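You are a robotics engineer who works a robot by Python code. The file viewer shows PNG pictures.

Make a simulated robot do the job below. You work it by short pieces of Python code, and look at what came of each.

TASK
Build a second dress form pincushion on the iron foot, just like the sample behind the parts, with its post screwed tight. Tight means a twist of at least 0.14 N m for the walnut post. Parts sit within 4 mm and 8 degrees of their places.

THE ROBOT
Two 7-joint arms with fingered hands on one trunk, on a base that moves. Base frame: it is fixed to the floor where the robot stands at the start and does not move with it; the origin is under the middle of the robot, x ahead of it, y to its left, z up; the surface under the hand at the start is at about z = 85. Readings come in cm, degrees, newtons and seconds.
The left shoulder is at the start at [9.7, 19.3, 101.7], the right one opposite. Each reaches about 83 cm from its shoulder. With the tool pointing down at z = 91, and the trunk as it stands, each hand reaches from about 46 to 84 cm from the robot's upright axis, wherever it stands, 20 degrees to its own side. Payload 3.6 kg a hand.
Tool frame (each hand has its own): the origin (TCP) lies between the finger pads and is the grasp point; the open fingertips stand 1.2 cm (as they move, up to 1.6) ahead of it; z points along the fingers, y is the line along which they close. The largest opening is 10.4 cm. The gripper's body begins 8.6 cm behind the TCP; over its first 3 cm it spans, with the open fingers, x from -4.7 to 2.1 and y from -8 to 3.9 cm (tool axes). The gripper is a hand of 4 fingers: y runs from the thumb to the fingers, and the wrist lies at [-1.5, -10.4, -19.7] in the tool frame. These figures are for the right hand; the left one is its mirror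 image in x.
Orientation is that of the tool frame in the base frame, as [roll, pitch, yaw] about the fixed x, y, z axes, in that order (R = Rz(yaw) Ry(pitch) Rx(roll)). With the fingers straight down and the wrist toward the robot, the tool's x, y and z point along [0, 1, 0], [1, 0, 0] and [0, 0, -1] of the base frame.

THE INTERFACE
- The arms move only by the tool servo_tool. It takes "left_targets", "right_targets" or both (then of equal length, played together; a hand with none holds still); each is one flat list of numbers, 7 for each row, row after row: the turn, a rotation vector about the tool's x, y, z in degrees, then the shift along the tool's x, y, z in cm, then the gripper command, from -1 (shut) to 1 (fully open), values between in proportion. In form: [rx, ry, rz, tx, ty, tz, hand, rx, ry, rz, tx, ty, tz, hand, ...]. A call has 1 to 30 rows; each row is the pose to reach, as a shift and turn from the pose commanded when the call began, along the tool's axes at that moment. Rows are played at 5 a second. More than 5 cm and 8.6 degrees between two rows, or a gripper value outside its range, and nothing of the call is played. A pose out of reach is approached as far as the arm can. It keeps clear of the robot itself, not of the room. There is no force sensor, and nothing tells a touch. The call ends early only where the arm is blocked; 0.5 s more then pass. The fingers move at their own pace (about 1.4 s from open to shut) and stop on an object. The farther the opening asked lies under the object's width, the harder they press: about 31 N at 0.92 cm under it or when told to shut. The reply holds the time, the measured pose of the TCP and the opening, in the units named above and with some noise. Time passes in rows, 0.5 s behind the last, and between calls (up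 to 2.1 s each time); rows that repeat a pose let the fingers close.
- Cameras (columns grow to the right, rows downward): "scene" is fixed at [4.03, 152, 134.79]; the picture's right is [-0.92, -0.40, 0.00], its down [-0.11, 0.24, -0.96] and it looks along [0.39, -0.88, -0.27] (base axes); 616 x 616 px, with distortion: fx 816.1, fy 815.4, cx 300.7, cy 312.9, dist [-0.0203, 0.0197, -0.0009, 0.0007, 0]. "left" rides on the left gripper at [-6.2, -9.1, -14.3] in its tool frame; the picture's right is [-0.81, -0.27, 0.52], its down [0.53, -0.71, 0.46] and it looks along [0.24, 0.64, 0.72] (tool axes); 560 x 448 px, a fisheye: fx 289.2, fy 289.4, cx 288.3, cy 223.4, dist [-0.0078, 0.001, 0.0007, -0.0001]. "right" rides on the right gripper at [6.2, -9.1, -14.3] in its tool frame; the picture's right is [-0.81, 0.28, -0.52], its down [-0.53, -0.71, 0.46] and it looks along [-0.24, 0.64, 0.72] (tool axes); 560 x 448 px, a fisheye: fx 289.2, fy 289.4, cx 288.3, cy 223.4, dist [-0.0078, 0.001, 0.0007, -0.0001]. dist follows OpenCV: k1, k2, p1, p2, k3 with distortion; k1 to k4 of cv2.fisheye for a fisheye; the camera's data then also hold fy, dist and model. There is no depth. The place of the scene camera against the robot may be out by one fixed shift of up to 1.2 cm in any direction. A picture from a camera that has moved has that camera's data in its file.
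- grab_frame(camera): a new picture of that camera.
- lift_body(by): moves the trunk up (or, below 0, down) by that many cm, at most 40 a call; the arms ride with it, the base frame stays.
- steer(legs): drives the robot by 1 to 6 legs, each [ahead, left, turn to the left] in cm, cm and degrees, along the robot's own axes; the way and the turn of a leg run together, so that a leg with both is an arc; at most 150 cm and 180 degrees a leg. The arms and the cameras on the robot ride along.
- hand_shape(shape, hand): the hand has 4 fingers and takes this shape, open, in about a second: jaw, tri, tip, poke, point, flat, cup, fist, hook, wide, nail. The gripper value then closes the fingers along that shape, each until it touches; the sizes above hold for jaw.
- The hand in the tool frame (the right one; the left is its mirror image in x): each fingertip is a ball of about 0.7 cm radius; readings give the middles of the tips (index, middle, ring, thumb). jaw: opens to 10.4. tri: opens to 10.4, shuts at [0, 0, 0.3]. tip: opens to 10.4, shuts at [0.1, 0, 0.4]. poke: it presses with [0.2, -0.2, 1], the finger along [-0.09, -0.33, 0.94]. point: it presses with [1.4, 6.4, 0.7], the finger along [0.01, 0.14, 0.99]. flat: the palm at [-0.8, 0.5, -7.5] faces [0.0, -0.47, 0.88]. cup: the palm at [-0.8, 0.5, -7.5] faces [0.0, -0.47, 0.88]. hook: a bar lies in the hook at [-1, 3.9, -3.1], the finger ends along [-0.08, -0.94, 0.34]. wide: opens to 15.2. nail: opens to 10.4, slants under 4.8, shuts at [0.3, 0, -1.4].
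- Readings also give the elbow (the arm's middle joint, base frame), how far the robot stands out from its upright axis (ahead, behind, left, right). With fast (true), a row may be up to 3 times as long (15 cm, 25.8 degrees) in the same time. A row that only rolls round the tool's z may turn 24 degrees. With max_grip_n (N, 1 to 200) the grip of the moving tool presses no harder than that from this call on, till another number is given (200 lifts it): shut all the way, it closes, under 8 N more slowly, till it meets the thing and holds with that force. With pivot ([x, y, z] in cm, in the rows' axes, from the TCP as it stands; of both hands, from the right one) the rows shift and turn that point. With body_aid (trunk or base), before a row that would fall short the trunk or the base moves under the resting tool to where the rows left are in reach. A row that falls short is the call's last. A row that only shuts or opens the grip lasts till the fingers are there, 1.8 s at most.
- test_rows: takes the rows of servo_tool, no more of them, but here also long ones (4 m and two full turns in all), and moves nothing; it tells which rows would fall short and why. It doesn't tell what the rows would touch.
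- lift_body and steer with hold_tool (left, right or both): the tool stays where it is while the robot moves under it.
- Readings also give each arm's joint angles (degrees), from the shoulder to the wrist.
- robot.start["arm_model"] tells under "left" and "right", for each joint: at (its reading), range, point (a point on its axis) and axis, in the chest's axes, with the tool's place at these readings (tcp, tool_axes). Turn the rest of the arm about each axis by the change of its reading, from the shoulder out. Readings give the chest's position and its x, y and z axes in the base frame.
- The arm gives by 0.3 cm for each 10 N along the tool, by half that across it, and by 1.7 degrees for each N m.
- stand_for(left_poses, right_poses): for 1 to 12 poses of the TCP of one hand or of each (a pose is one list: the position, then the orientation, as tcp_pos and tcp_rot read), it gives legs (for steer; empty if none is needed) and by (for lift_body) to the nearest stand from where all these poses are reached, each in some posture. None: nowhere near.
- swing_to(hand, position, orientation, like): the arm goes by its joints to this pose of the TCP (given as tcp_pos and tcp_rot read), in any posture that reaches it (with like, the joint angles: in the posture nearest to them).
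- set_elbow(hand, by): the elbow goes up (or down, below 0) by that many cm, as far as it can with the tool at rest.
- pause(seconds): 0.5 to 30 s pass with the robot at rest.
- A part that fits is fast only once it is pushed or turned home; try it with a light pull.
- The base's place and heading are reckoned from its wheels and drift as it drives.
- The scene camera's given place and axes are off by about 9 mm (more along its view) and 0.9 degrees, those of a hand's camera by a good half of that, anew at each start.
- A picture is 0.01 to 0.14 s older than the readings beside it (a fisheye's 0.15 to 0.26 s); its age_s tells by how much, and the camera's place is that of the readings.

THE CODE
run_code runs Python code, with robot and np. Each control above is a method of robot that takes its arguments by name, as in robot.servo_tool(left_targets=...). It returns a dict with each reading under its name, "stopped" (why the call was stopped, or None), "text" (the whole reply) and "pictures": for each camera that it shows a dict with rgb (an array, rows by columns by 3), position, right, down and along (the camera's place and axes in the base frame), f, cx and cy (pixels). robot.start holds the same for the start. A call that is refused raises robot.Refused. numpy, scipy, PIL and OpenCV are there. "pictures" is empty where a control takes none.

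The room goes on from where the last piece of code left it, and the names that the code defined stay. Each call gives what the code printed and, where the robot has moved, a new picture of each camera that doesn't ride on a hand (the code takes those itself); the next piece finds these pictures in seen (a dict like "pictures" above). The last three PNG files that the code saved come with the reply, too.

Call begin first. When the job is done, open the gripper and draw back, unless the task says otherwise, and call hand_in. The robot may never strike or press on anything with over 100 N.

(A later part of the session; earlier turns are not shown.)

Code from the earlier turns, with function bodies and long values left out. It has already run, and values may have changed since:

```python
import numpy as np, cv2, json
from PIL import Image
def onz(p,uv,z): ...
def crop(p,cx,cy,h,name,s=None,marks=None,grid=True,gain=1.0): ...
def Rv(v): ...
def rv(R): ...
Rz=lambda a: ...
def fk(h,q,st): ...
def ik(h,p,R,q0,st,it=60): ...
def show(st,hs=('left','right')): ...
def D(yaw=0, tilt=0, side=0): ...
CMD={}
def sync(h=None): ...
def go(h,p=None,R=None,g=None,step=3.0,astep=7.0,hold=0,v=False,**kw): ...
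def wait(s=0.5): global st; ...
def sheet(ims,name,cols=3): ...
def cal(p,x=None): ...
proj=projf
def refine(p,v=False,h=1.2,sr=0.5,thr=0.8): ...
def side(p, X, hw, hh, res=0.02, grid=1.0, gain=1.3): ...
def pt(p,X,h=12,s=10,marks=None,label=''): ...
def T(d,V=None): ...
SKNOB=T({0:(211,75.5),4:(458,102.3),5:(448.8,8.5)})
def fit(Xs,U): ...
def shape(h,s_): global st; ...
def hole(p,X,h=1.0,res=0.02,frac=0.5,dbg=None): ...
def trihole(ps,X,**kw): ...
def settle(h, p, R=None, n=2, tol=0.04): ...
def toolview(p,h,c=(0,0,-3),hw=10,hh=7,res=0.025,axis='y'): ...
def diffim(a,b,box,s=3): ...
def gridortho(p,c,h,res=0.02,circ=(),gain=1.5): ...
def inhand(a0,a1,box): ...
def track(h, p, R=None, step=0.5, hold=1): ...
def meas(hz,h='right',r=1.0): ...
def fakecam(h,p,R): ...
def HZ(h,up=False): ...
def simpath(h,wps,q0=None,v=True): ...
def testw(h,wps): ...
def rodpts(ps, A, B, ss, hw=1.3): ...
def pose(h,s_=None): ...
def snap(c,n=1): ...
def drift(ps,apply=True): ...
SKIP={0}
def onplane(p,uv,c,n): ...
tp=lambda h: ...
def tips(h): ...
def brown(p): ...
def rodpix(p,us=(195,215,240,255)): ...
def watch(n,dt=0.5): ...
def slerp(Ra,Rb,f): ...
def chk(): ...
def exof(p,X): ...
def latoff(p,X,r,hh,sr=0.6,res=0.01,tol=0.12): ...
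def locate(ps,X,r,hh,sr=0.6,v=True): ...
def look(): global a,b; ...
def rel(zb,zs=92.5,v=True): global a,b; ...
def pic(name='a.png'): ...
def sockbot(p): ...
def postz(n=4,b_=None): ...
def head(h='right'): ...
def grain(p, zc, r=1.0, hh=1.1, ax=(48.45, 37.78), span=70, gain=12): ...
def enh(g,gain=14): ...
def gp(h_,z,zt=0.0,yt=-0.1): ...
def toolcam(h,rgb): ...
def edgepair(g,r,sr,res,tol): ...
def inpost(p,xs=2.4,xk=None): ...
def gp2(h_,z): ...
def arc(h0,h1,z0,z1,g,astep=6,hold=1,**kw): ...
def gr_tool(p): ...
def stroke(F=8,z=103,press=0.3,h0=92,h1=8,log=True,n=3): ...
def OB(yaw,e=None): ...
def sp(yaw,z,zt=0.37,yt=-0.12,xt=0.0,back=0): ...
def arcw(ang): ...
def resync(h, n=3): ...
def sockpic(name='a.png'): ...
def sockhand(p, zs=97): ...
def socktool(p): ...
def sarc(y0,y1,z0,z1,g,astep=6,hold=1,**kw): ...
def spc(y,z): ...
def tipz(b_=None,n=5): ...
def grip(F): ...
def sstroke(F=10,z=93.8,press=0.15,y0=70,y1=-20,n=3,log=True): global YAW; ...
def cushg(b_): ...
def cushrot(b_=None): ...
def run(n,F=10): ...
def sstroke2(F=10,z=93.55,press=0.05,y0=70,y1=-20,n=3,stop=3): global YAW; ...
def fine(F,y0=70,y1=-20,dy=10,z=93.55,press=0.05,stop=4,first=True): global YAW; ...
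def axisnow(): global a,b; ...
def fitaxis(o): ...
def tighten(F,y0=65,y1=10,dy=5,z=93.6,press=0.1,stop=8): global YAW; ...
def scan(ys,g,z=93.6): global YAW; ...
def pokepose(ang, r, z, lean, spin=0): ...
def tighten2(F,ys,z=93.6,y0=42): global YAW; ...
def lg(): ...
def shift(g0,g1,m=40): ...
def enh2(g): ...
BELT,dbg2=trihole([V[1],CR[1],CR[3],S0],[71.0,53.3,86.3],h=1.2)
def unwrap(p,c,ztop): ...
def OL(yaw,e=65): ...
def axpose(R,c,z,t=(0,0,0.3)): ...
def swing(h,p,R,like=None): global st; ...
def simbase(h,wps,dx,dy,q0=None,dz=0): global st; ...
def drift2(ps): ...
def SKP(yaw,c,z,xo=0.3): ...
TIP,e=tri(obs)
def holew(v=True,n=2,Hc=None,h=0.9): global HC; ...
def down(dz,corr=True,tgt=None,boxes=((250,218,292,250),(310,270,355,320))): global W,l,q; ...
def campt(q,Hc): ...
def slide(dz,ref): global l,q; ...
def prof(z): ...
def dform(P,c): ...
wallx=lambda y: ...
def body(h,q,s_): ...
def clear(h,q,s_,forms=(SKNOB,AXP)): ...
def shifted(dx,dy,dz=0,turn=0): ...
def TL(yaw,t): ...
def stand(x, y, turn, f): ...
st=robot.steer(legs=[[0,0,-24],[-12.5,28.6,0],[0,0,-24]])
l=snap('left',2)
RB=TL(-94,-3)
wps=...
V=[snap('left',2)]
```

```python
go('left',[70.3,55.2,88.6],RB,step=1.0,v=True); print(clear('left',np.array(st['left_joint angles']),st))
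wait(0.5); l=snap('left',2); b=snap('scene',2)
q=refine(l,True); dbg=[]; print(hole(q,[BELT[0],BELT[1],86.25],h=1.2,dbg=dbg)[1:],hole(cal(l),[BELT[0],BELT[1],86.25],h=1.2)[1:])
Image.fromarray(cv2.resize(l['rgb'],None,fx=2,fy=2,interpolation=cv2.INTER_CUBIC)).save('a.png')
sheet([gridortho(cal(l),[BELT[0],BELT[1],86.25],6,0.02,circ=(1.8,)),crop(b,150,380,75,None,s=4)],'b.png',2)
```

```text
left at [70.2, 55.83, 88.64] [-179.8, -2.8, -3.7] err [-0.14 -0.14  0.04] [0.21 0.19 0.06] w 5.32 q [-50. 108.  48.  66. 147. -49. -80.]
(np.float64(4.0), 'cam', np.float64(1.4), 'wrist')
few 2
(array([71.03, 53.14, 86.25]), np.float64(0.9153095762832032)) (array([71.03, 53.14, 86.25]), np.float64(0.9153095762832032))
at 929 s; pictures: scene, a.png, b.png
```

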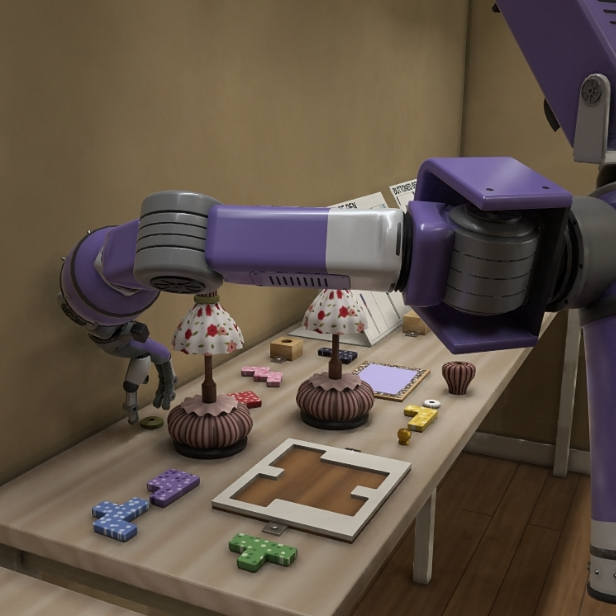

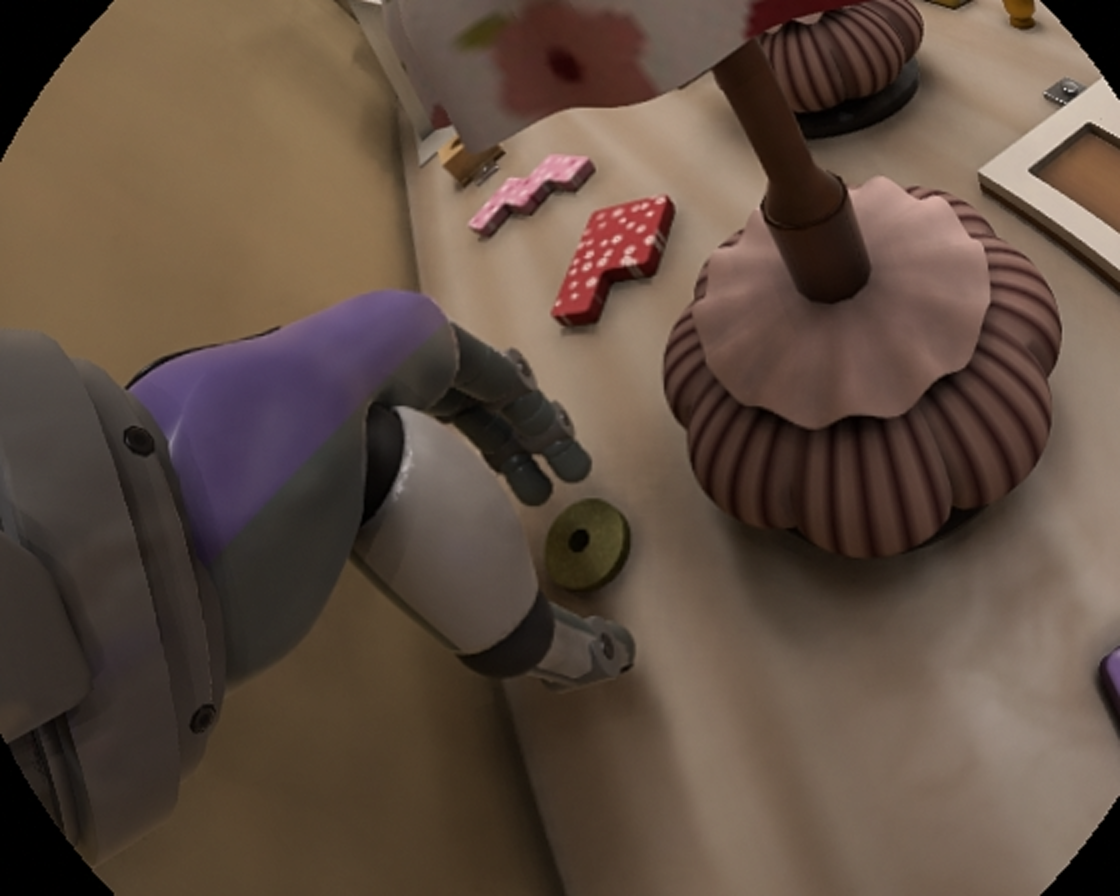

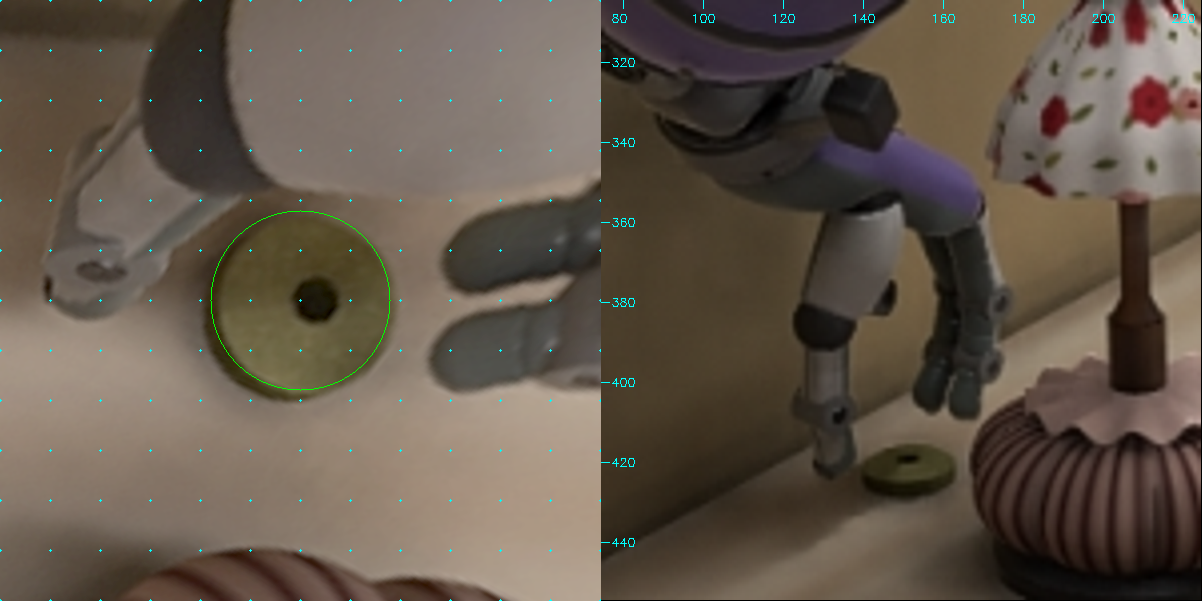

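```python
PB=np.array([70.98,53.36,87.6])
go('left',PB,RB,step=0.8,hold=1); settle('left',PB,RB); print(tp('left'))
go('left',CMD['left'][0]+[0,0,-1.1],step=0.4,hold=1,v=True); wait(0.5); print(tp('left'))
l0=snap('left',2); b0=snap('scene',3); print(hole(cal(l0),[71,53.2,86.25],h=1.0)[1:])
sheet([gridortho(cal(l0),[71,53.3,86.0],6,0.02,circ=(1.8,)),crop(b0,150,410,30,None,s=10)],'b.png',2)
```

```text
left settled [71.2  53.43 87.46] [ 0.22  0.07 -0.14] [-0.3   0.02  0.04] w 5.32
[[70.06 50.22 86.99]
 [71.93 49.98 87.15]
 [73.52 54.03 93.14]
 [71.48 56.93 87.1 ]]
left at [71.22, 54.17, 86.43] [179.7, -3.1, -3.6] err [-0.01 -0.13 -0.16] [-0.4   0.03  0.34] w 5.32 q [-57. 113.  50.  60. 153. -48. -85.]
[[70.04 50.18 85.96]
 [71.9  49.95 86.12]
 [73.48 54.   92.12]
 [71.44 56.91 86.07]]
(array([70.96, 52.97, 86.25]), np.float64(0.8927754224911278))
at 933 s; pictures: scene, b.png
```

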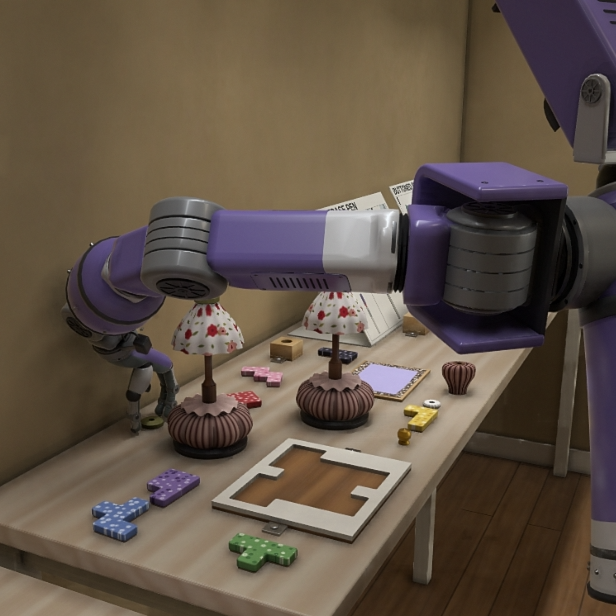

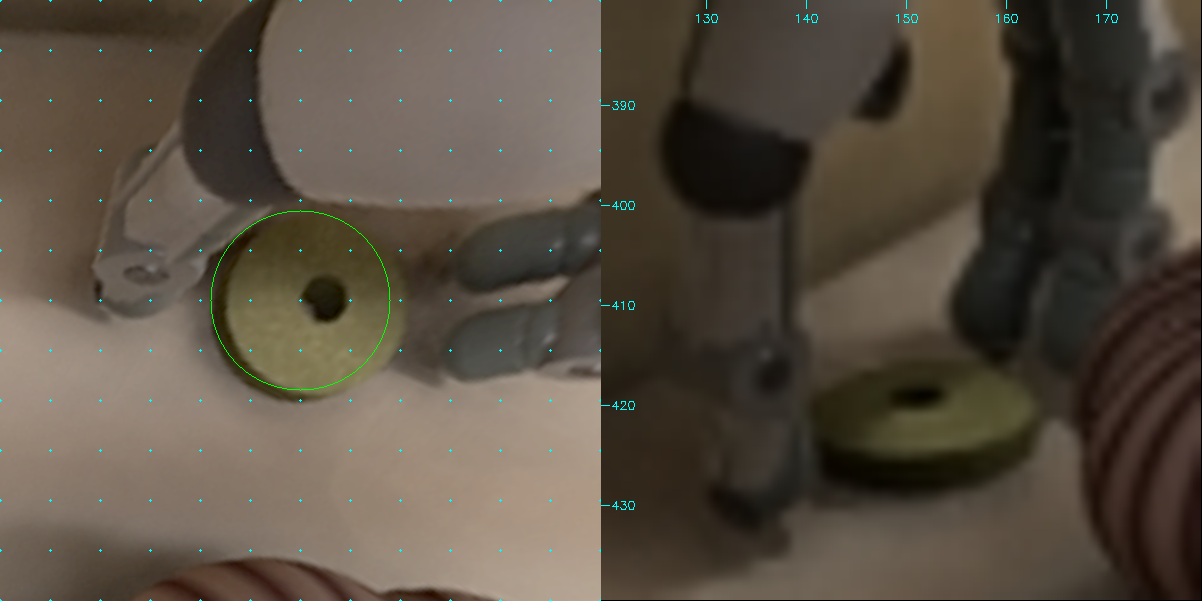

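```python
RB=TL(-94,-1.5)
pm,Rm=pose('left')
go('left',CMD['left'][0]+(np.array([71.0,53.25,86.22])-pm),RB@Rm.T@CMD['left'][1],step=0.3,hold=1); wait(0.5); print(pose('left')[0],tp('left'))
```

```text
[70.79 53.26 86.25] [[69.64 50.06 85.78]
 [71.5  49.81 85.88]
 [73.27 53.79 91.87]
 [71.08 56.77 85.92]]
at 934 s; pictures: scene
```

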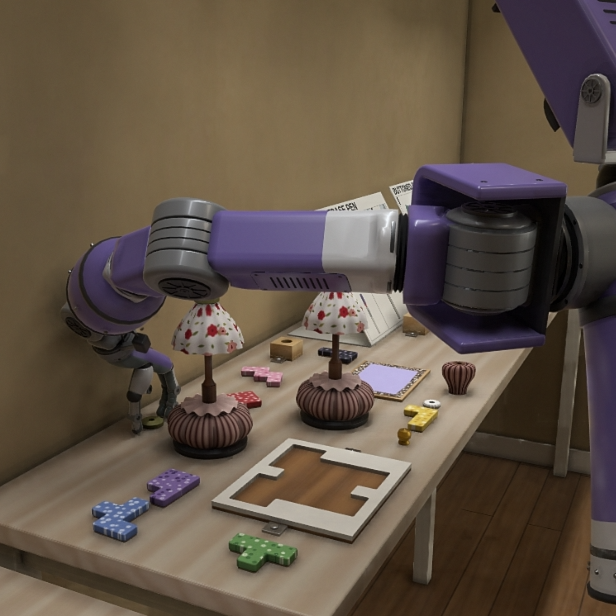

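```python
go('left',CMD['left'][0]+[0.13,0,-0.08],step=0.3,hold=1); wait(0.5); print(pose('left')[0],tp('left'))
l0=snap('left',2); b0=snap('scene',3); print(hole(cal(l0),[71,53.2,86.25],h=1.0)[1:])
sheet([gridortho(cal(l0),[71,53.3,86.0],6,0.02,circ=(1.8,)),crop(b0,150,410,30,None,s=10)],'b.png',2)
```

```text
[71.2  53.25 86.33] [[70.05 50.05 85.86]
 [71.91 49.8  85.96]
 [73.68 53.78 91.95]
 [71.49 56.76 86.  ]]
(array([70.98, 53.05, 86.25]), np.float64(0.8922047765891101))
at 935 s; pictures: scene, b.png
```

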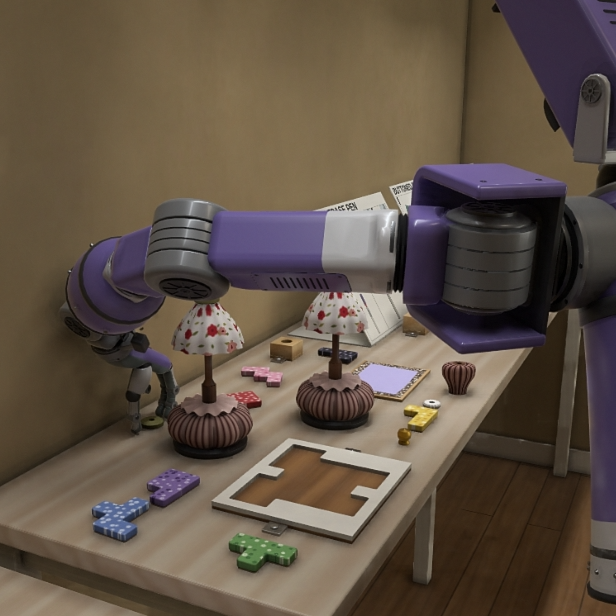

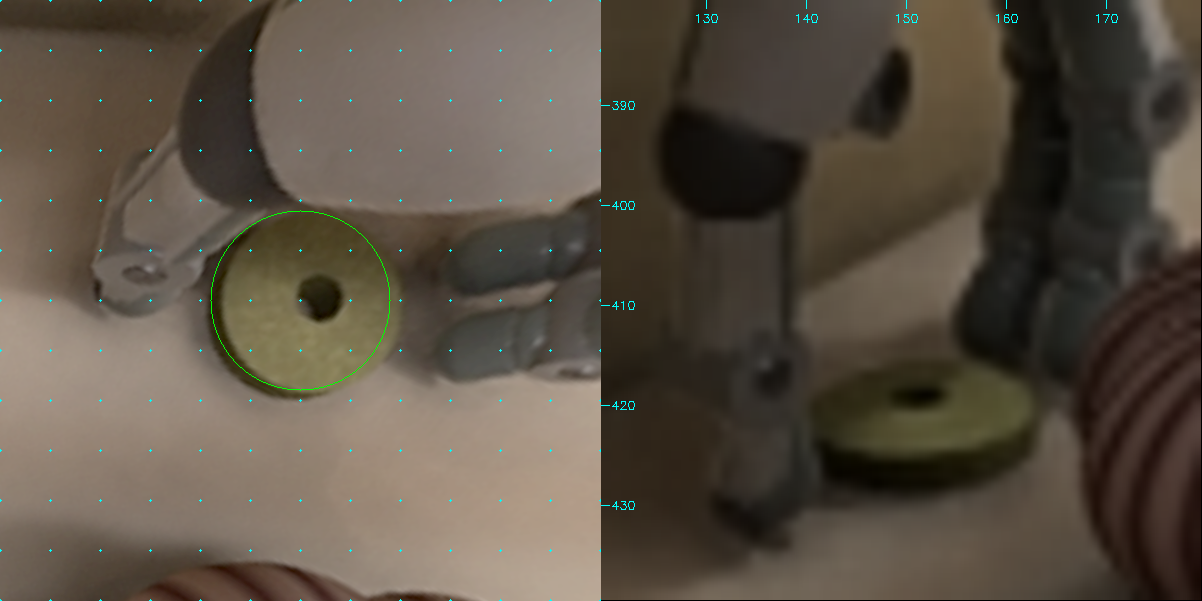

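```python
go('left',CMD['left'][0]+[-0.07,0,-0.25],step=0.3,hold=1); wait(0.5); print(pose('left')[0],CMD['left'][0],tp('left'))
go('left',g=-1,hold=3,max_grip_n=4,v=True); wait(0.5); print(pose('left')[0],tp('left'))
l1=snap('left',2); b1=snap('scene',3); print(hole(cal(l1),[71,53.2,86.25],h=1.0)[1:])
sheet([gridortho(cal(l1),[71,53.3,86.0],6,0.02,circ=(1.8,)),crop(b1,150,410,30,None,s=10)],'b.png',2)
```

```text
[71.2  53.27 86.22] [71.08 53.38 86.05] [[70.05 50.06 85.76]
 [71.92 49.82 85.87]
 [73.69 53.83 91.84]
 [71.44 56.63 85.9 ]]
left at [71.16, 53.93, 86.3] [-180.0, -1.4, -3.9] err [ 0.04 -0.23  0.25] [-0.38  0.13  0.21] w 2.8 q [-58. 115.  51.  56. 155. -50. -85.]
[71.08 53.14 86.27] [[69.99 51.09 85.82]
 [71.78 51.07 85.82]
 [73.53 53.71 92.1 ]
 [71.23 55.53 86.01]]
(array([70.91, 53.16, 86.25]), np.float64(0.8664306294077165))
at 938 s; pictures: scene, b.png
```

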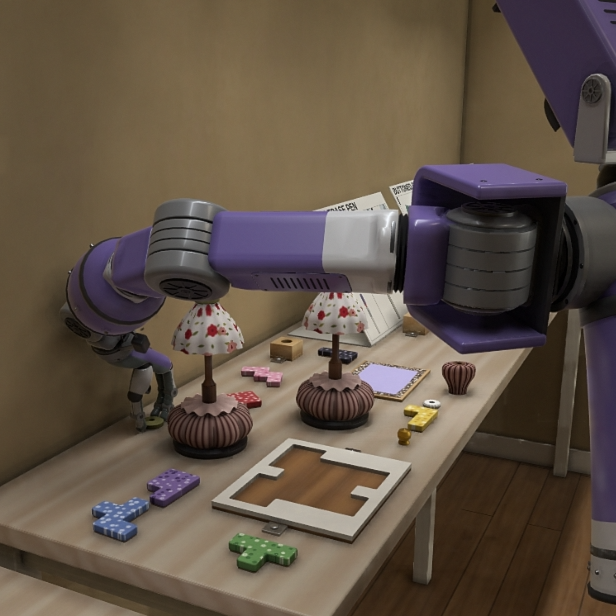

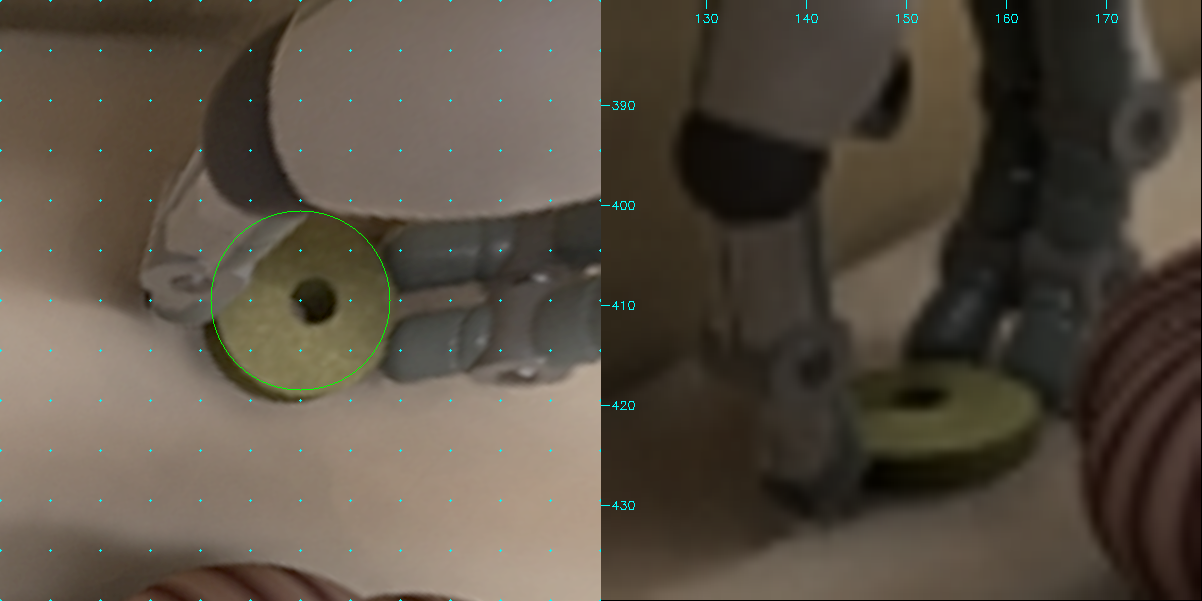

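```python
p1,R1=pose('left'); uv1=hole(cal(l1),[70.9,53.16,86.25],h=1.0)[0]; print(uv1)
go('left',CMD['left'][0]+[0,0,1.3],step=0.4,hold=2); wait(0.5)
bx=(int(uv1[0])-12,int(uv1[1])-12,int(uv1[0])+24,int(uv1[1])+20)
l2=snap('left',2); print(inhand(l1,l2,bx),st['left_gripper_width'],tp('left'))
wait(3); l3=snap('left',2); b1=snap('scene',3); print(inhand(l1,l3,bx),st['left_gripper_width'],tp('left'))
sheet([crop(l1,uv1[0],uv1[1],50,None,s=6),crop(l3,uv1[0],uv1[1],50,None,s=6),crop(b1,150,410,30,None,s=10,gain=1.5)],'b.png',3)
```

```text
[289.26 275.02]
[ 0.15 -0.29  0.98] 2.84 [[69.99 51.19 86.84]
 [71.77 51.16 86.84]
 [73.47 53.66 93.49]
 [71.3  55.73 87.06]]
[0.25 0.17 0.99] 2.84 [[69.98 51.18 86.84]
 [71.76 51.15 86.84]
 [73.46 53.65 93.49]
 [71.29 55.72 87.06]]
at 943 s; pictures: scene, b.png
```

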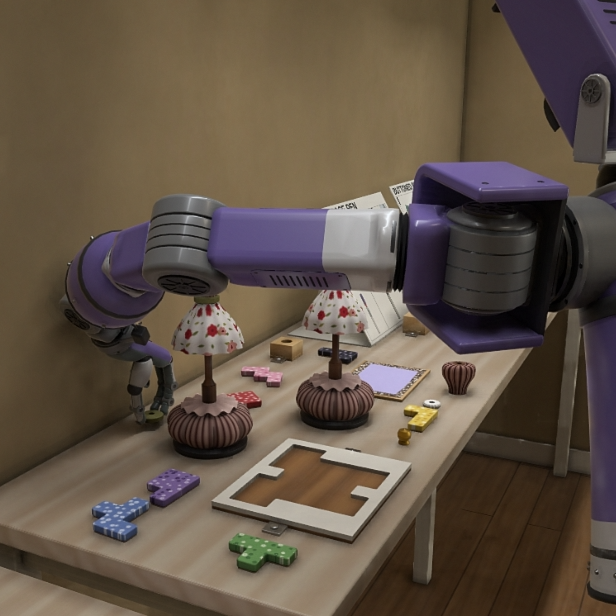

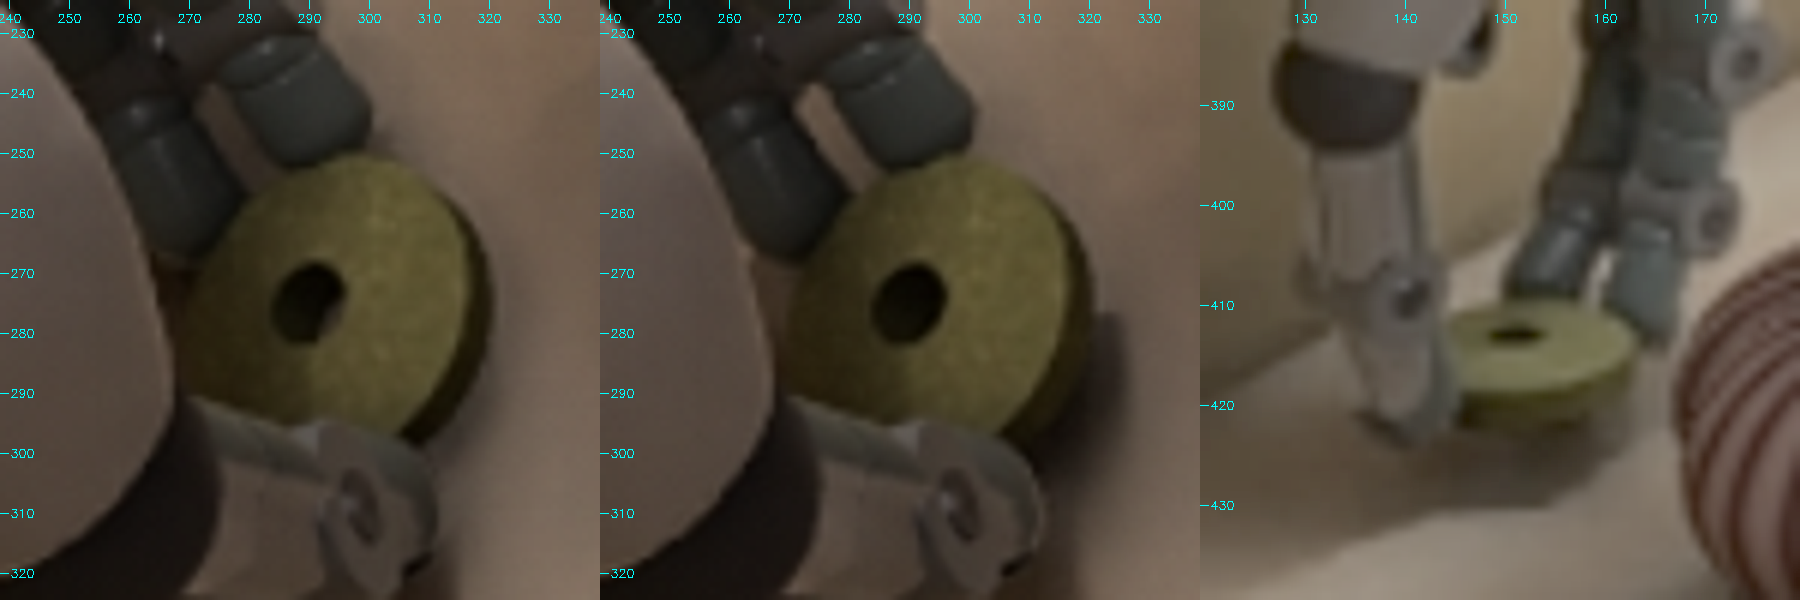

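```python
qc=cal(l1); Cm=np.array([qc['right'],qc['down'],qc['along']]); HC=Cm@(onz(qc,uv1,86.25)-qc['position']); AC=Cm@np.array([0,0,1.]); print(HC,AC)
RBm=R1.copy()   # tool attitude with the belt level
go('left',[70.4,56,89],RB,step=0.8)
go('left',[69.5,62,90],RB,step=1.2)
go('left',[68.5,68,94],RB,step=1.5,v=True)
go('left',[62,74,104],Rz(19)@RB,step=2,astep=4,v=True)
go('left',[51,72,116],Rz(44)@RB,step=2,astep=4,v=True); wait(0.5)
l3=snap('left',2); print(inhand(l1,l3,bx),st['left_gripper_width'])
Image.fromarray(cv2.resize(l3['rgb'],None,fx=2,fy=2,interpolation=cv2.INTER_CUBIC)).save('a.png')
```

```text
[ 0.06  3.3  18.32] [-0.53 -0.45 -0.72]
left at [68.43, 68.67, 93.89] [-179.9, -1.4, -3.6] err [-0.05 -0.09 -0.11] [0.11 0.09 0.16] w 2.84 q [-35.  88.  53.  70. 128. -69. -78.]
left at [61.89, 74.53, 103.96] [179.8, -1.4, 15.4] err [-0.07 -0.2  -0.04] [-0.22  0.04  0.15] w 2.83 q [-30.  65.  80.  96. 103. -85. -42.]
left at [51.01, 72.63, 116.01] [-179.8, -1.4, 40.4] err [ 0.04 -0.06  0.01] [0.09 0.21 0.16] w 2.83 q [ -31.   64.  110.  124.  101. -102.    8.]
[-0.13 -0.5   0.79] 2.83
at 952 s; pictures: scene, a.png
```

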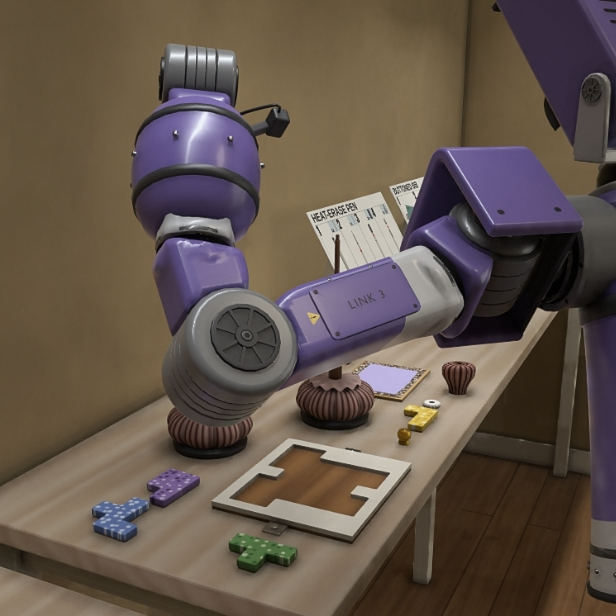

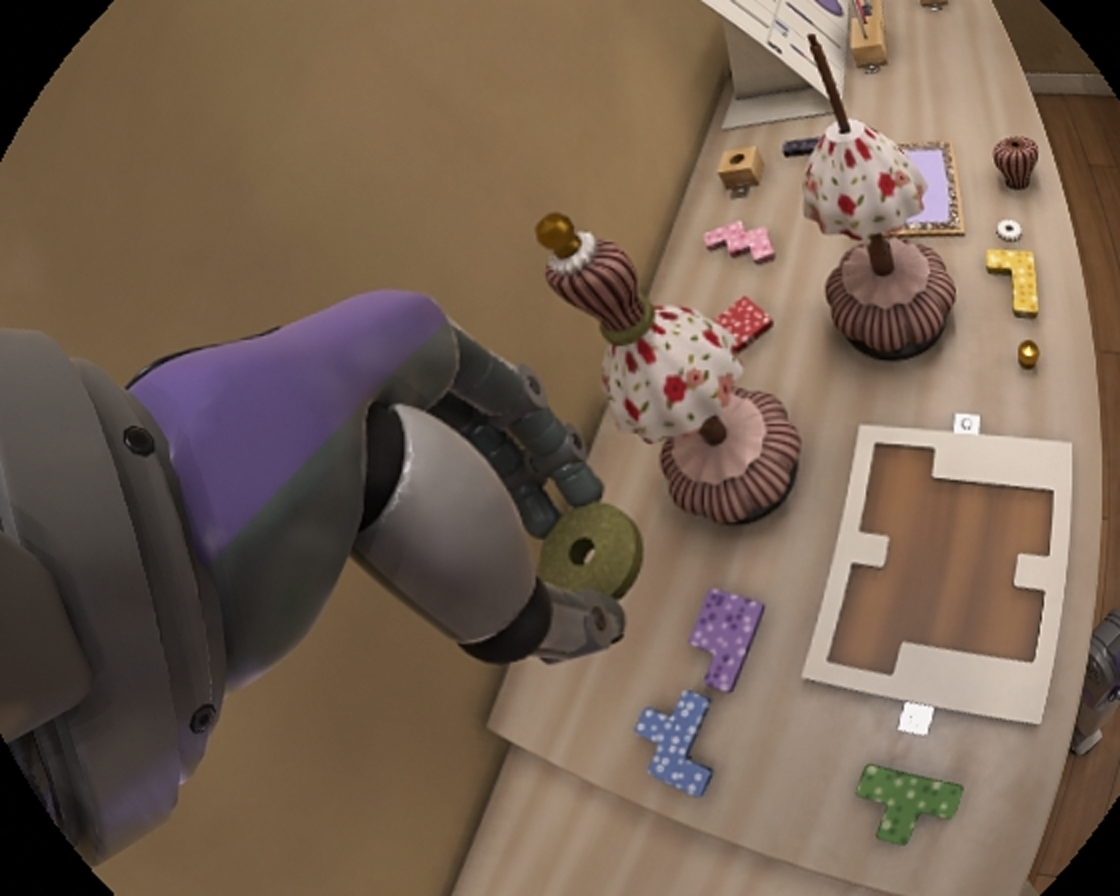

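```python
q0=np.array(st['left_joint angles'])
pb,Rb_=pose('left'); b=st['robot x, y, heading']; print('rel',Rz(-b[2])@(pb-[b[0],b[1],0]))
for x,y,turn in [(-8,30,0),(-8,33,-8)]:
    s2=stand(x,y,turn,0); q=q0.copy(); print(x,y,turn)
    pa,Ra=fk('left',q,s2)[:2]; print(' hand after drive',pa.round())
    for p,R in [((42,60,119),TL(-15,0)),((46.6,38.45,117),TL(-25,0)),((46.6,38.45,107.5),TL(-25,0))]:
        p=np.array(p,float); d=rv(R@Ra.T); mc=9
        for i in range(1,7):
            q,e=ik('left',pa+(p-pa)*i/6,Rv(d*i/6)@Ra,q,s2)
        pa,Ra=p,R; c=clear('left',q,s2,(SKNOB,)); print('  ',p,q.round(),round(e,1),[str(a) for a in c],fk('left',q,s2)[2][3].round())
```

```text
rel [ 26.47  44.92 115.99]
-8 30 0
 hand after drive [ 18.  75. 116.]
   [ 42.  60. 119.] [-40. 110.  99. 104.  93. -84.  21.] 0.0 ['16.4', 'palm', '30.2', 'palm'] [ 11.  78. 124.]
   [ 46.6   38.45 117.  ] [-43. 139.  96. 100.  87. -77.  37.] 0.0 ['17.6', 'palm', '24.4', 'palm'] [ 23.  67. 128.]
   [ 46.6   38.45 107.5 ] [-52. 136.  91. 108.  76. -68.  43.] 0.0 ['14.2', 'palm', '24.4', 'palm'] [ 23.  69. 124.]
-8 33 -8
 hand after drive [ 24.  74. 116.]
   [ 42.  60. 119.] [-39. 101. 102. 111.  91. -89.  26.] 0.0 ['16.4', 'palm', '30.2', 'palm'] [ 14.  80. 123.]
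   [ 46.6   38.45 117.  ] [-43. 133.  98. 106.  84. -81.  43.] 0.0 ['17.6', 'palm', '24.4', 'palm'] [ 26.  69. 127.]
   [ 46.6   38.45 107.5 ] [-52. 129.  92. 114.  74. -72.  49.] 0.0 ['14.2', 'palm', '24.4', 'palm'] [ 26.  70. 123.]
at 952 s; pictures: none, as the robot has not moved
```

```python
st=robot.steer(legs=[[0,0,24],[5.5,-32.0,0],[0,0,24]]); sync(); show(st)
Rlev=pose('left')[1]; print(rv(Rlev@RBm.T))
LEV=lambda yaw: Rz(yaw+94)@RBm
V=[]
go('left',[38,62,119],LEV(-15),step=2,astep=4,v=True); wait(0.5); V.append(snap('left',2))
go('left',[41,50,119],LEV(-25),step=2,astep=4,v=True); wait(0.5); V.append(snap('left',2))
drift2(V); print(inhand(l1,V[-1],bx))
sheet([cv2.resize(v['rgb'],None,fx=1.7,fy=1.7) for v in V],'a.png',2)
```

```text
t 957.6 stopped None base [-8.53, 28.61, 0.4] chest [-3.58, 28.96, 119.38] [0.8941, 0.0059, -0.4478]
  left [17.09, 74.49, 115.93] [-179.7, -1.4, 88.7] w 2.81 q [-31.2, 64.4, 110.3, 123.6, 100.8, -102.3, 7.4] elb [-11.77, 77.35, 113.65]
  right [34.84, -0.14, 119.85] [-179.8, 0.0, 119.9] w 4.18 q [150.0, 77.9, -86.2, 111.2, 106.0, -84.4, 8.8] elb [6.67, -20.25, 124.23]
[ 0.33  0.3  92.61]
left at [37.91, 62.65, 119.06] [-179.9, -1.4, 75.0] err [-0.1   0.02  0.06] [ 0.05  0.19 -0.1 ] w 2.8 q [-35. 103.  96. 107.  95. -85.  17.]
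left at [40.97, 50.49, 119.2] [-180.0, -1.3, 65.0] err [-0.09 -0.15  0.2 ] [-0.05  0.13 -0.1 ] w 2.7 q [-40. 118. 100. 108.  94. -81.  24.]
drift 30 [ 0.33  0.6  -0.16] 0.11605983300910339
[ 0.69 -0.64  0.88]
at 964 s; pictures: scene, a.png
```

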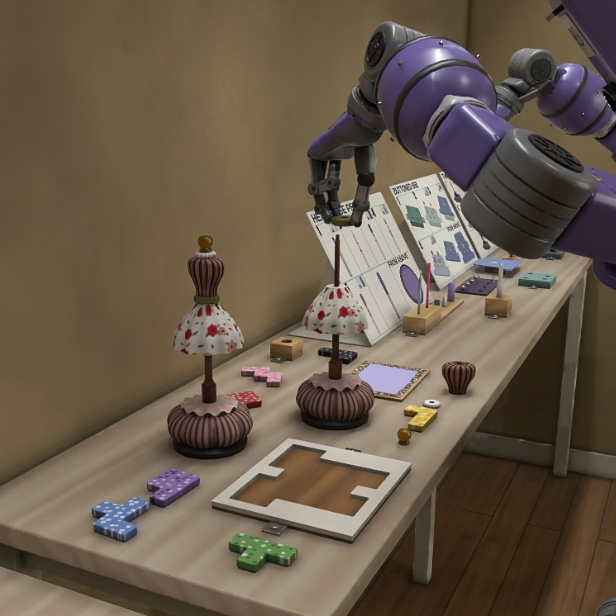

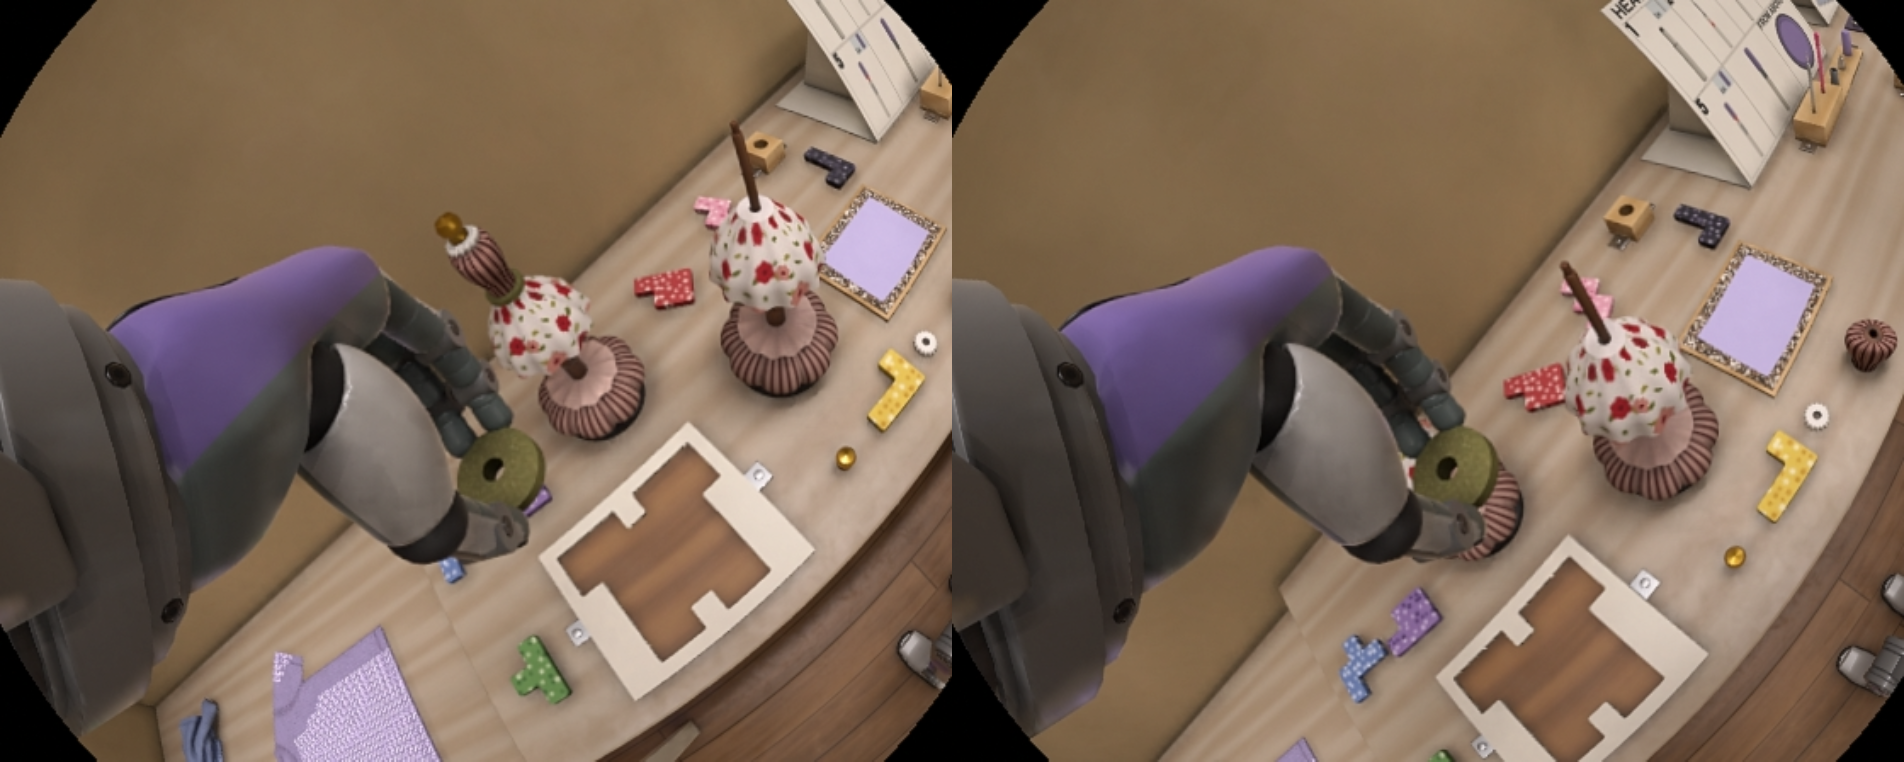

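```python
go('left',[46,66,110],LEV(-15),step=2,astep=4,v=True); wait(0.5)
l=snap('left',2); q=refine(l,True); X=campt(q,HC); print(X)
b=snap('scene',6); qb=refine(b,True)
sheet([side(qb,X-[0,0,0.4],3.5,2.5,0.008,gain=1.6),side(qb,[SKNOB[0],SKNOB[1],107.3],3.5,2.5,0.008,gain=1.6)],'a.png',2)
uv=proj(q,[SKNOB[0],SKNOB[1],107.3])[0]
sheet([crop(l,uv[0],uv[1],45,None,s=8),crop(l,290,275,45,None,s=8)],'b.png',2)
```

```text
left at [45.29, 66.16, 110.0] [179.9, -1.0, 75.1] err [-0.3   0.11  0.  ] [-0.39  0.11 -0.16] w 2.87 q [-47. 106.  90.  96.  91. -68.   7.]
refine 7 [-0.21  0.01 -0.15  0.   -0.03  0.15] 0.23
[ 45.82  65.93 110.25]
refine 11 [-0.    0.02 -0.05  0.01 -0.   -0.01] 0.18
at 967 s; pictures: scene, a.png, b.png
```

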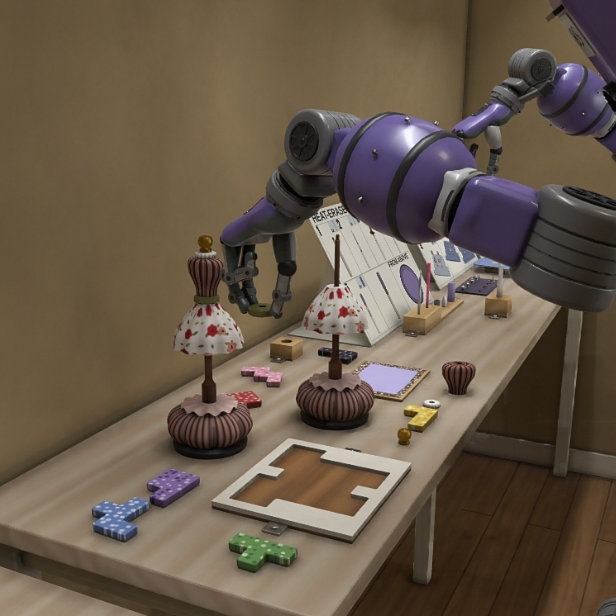

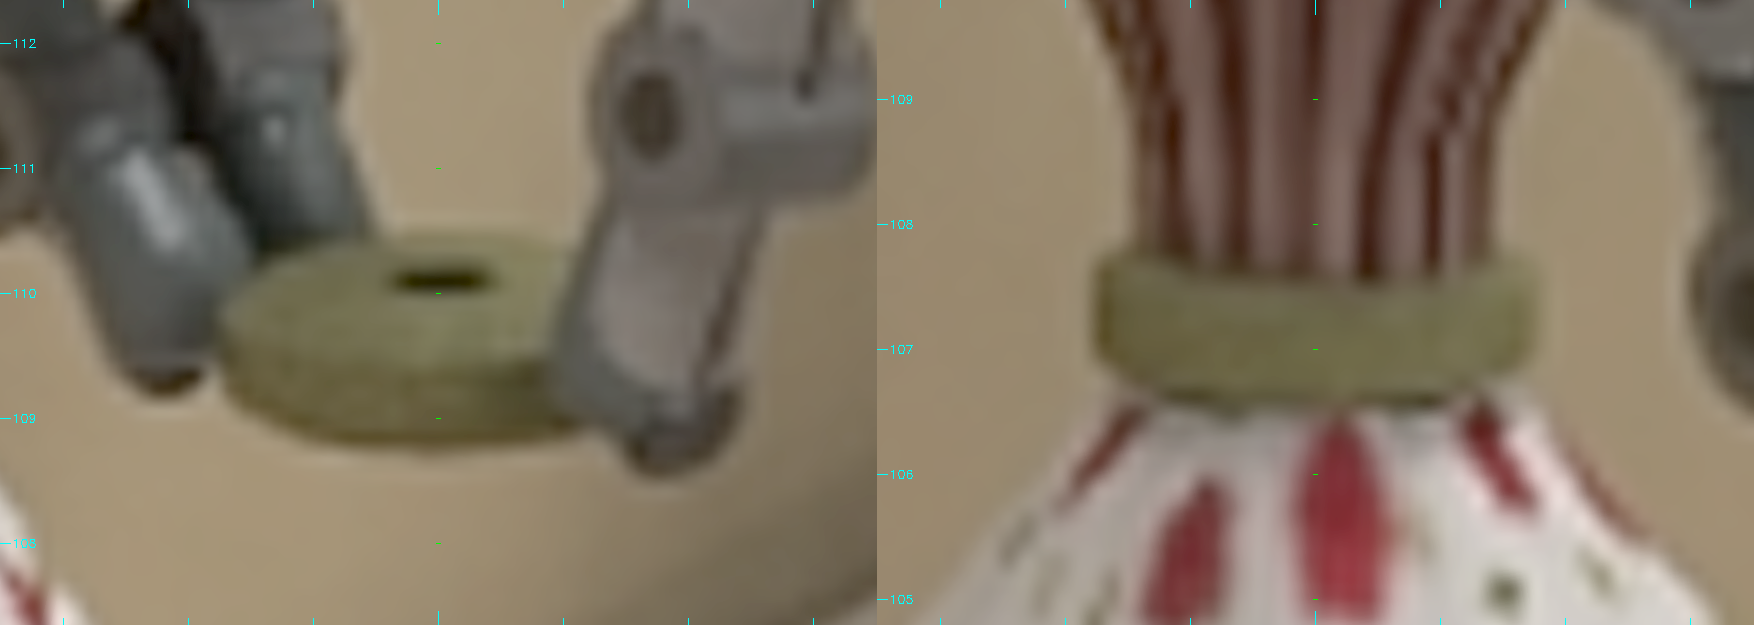

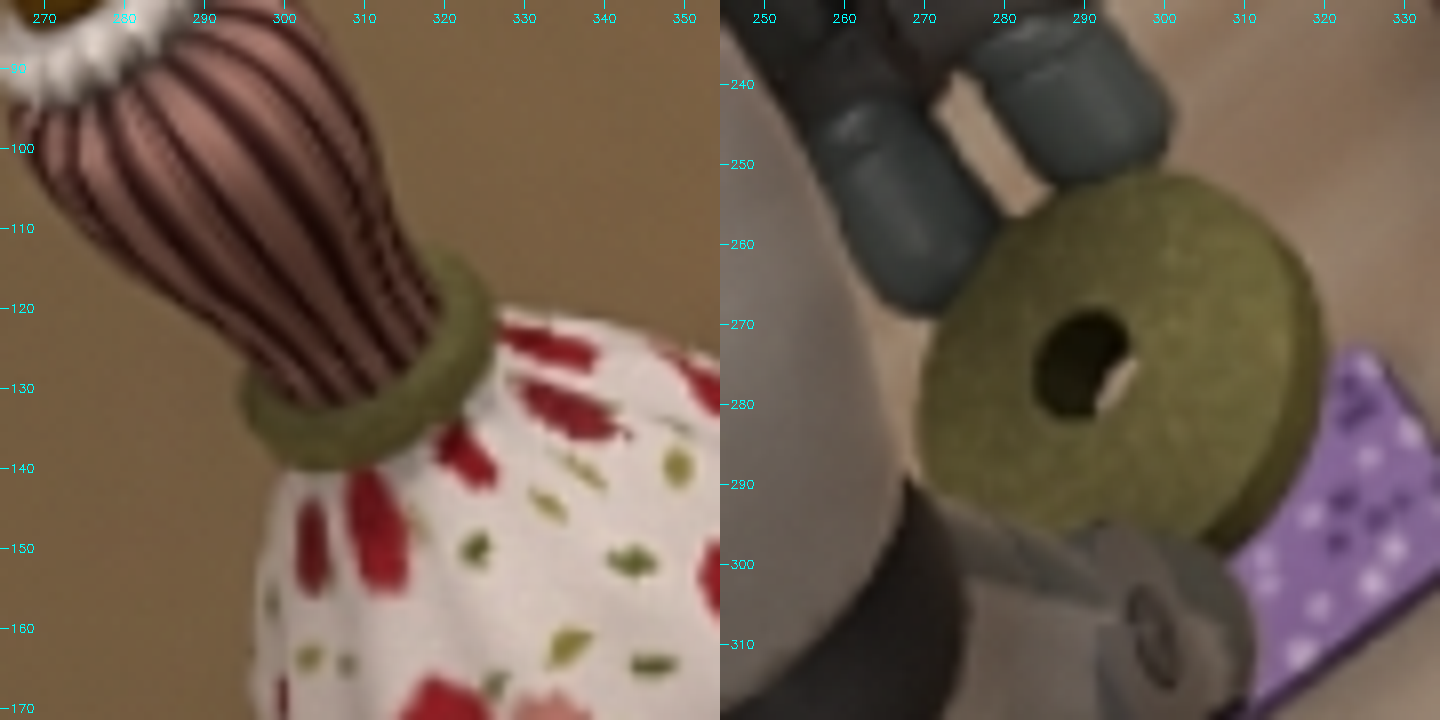

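```python
RP=LEV(-25)
go('left',[44,58,118.5],RP,step=2,astep=4)
go('left',[46.5,38.45,117.5],RP,step=1.5,hold=1,v=True); wait(0.5)
l=snap('left',2); q=refine(l,True); X=campt(q,HC); print(X,np.array([q['right'],q['down'],q['along']]).T@AC)
b=snap('scene',4); qb=refine(b)
uvs=proj(q,[TIP,X])
sheet([side(qb,[TIP[0],TIP[1],116],3.5,3.5,0.01,gain=1.4),crop(l,295,285,44,None,s=8,marks=uvs,gain=1.3)],'a.png',2)
```

```text
left at [46.13, 38.6, 117.69] [179.8, -1.0, 65.2] err [-0.16  0.09  0.19] [-0.4   0.08 -0.07] w 2.91 q [-38. 139.  92.  99.  90. -75.  36.]
refine 17 [ 0.05 -0.03  0.03  0.04  0.05  0.05] 0.07
[ 46.39  38.26 117.74] [-0.    0.01  1.  ]
at 972 s; pictures: scene, a.png
```

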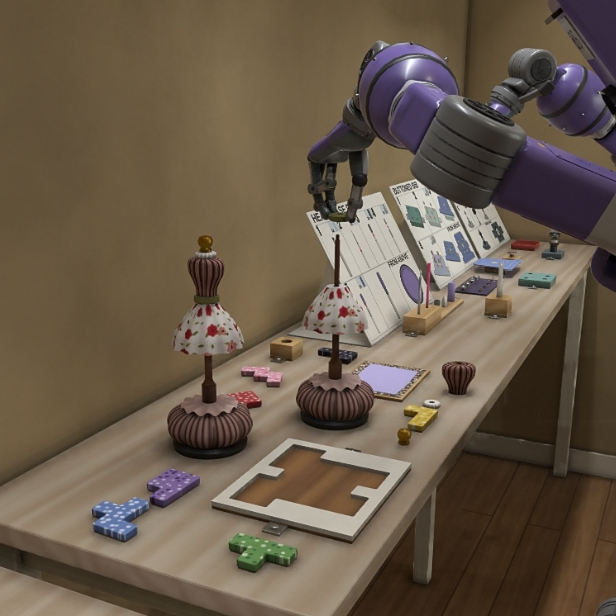

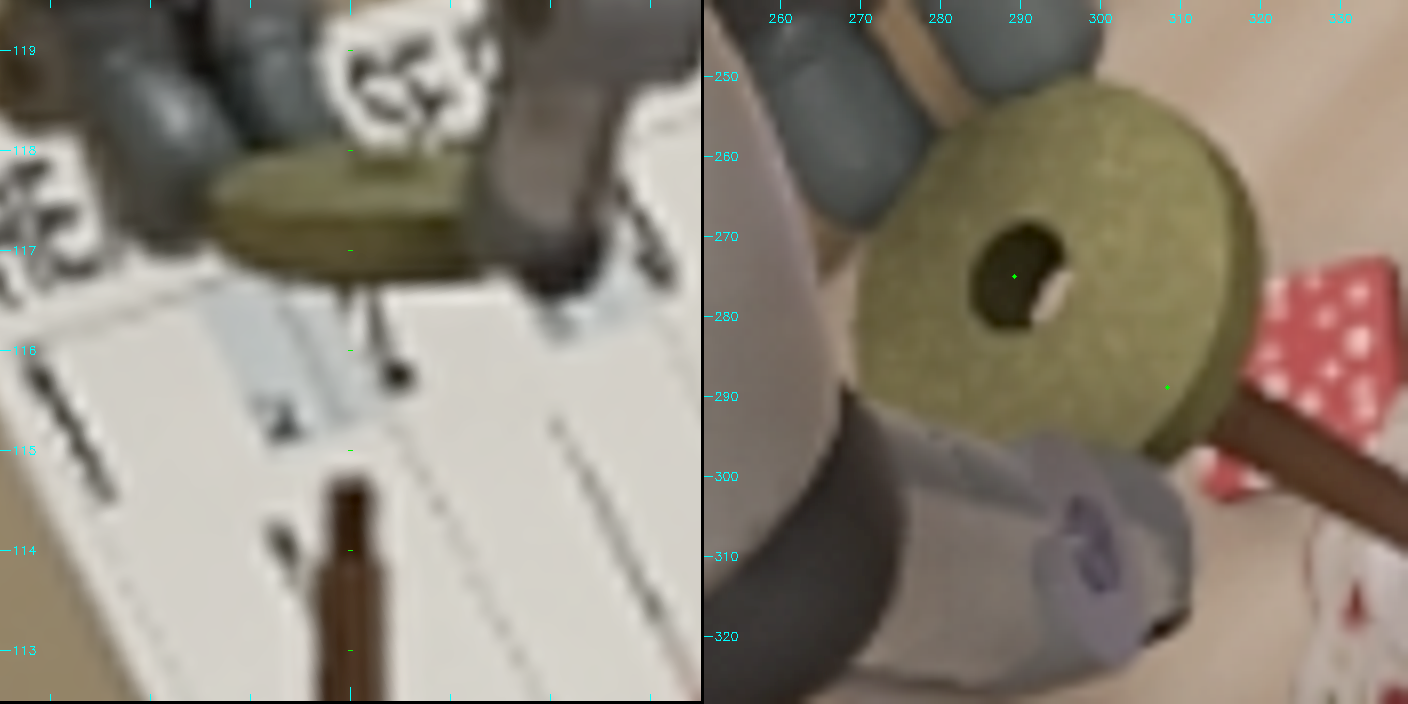

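```python
HC=HC*(1-0.15/np.linalg.norm(HC)); lref=l
def look(h='left',bxs=None):
    global l,q,X
    l=snap(h,2); q=refine(l); X=campt(q,HC); print('X',X,'off',(X-TIP)[:2],'tcp',pose(h)[0],inhand(lref,l,bx),st[h+'_gripper_width'])
def stepto(z,h='left',k=0.8,tgt=None):
    tgt=TIP if tgt is None else tgt
    d=np.clip((tgt-X)[:2]*k,-0.3,0.3); go(h,CMD[h][0]+np.r_[d,z-X[2]],step=0.35,hold=1); wait(0.5); look(h)
look(); stepto(116.8,k=1); stepto(116.2); stepto(115.9)
b=snap('scene',4); qb=refine(b)
sheet([side(qb,[TIP[0],TIP[1],115],3.5,3.5,0.01,gain=1.4),crop(l,295,285,44,None,s=8,marks=proj(q,[TIP,X,TIP-[0,0,3],TIP-[0,0,5]]),gain=1.3)],'a.png',2)
```

```text
X [ 46.3   38.25 117.86] off [-0.32 -0.21] tcp [ 46.35  38.52 117.68] [ 0.   -0.01  1.  ] 2.91
X [ 46.59  38.39 116.78] off [-0.02 -0.07] tcp [ 46.69  38.57 116.65] [-0.01 -0.03  1.  ] 2.91
X [ 46.62  38.47 116.19] off [0.01 0.01] tcp [ 46.83  38.61 116.05] [-0.02 -0.03  1.  ] 2.91
X [ 46.56  38.43 115.89] off [-0.05 -0.03] tcp [ 46.59  38.64 115.79] [-0.01 -0.03  1.  ] 2.91
at 976 s; pictures: scene, a.png
```

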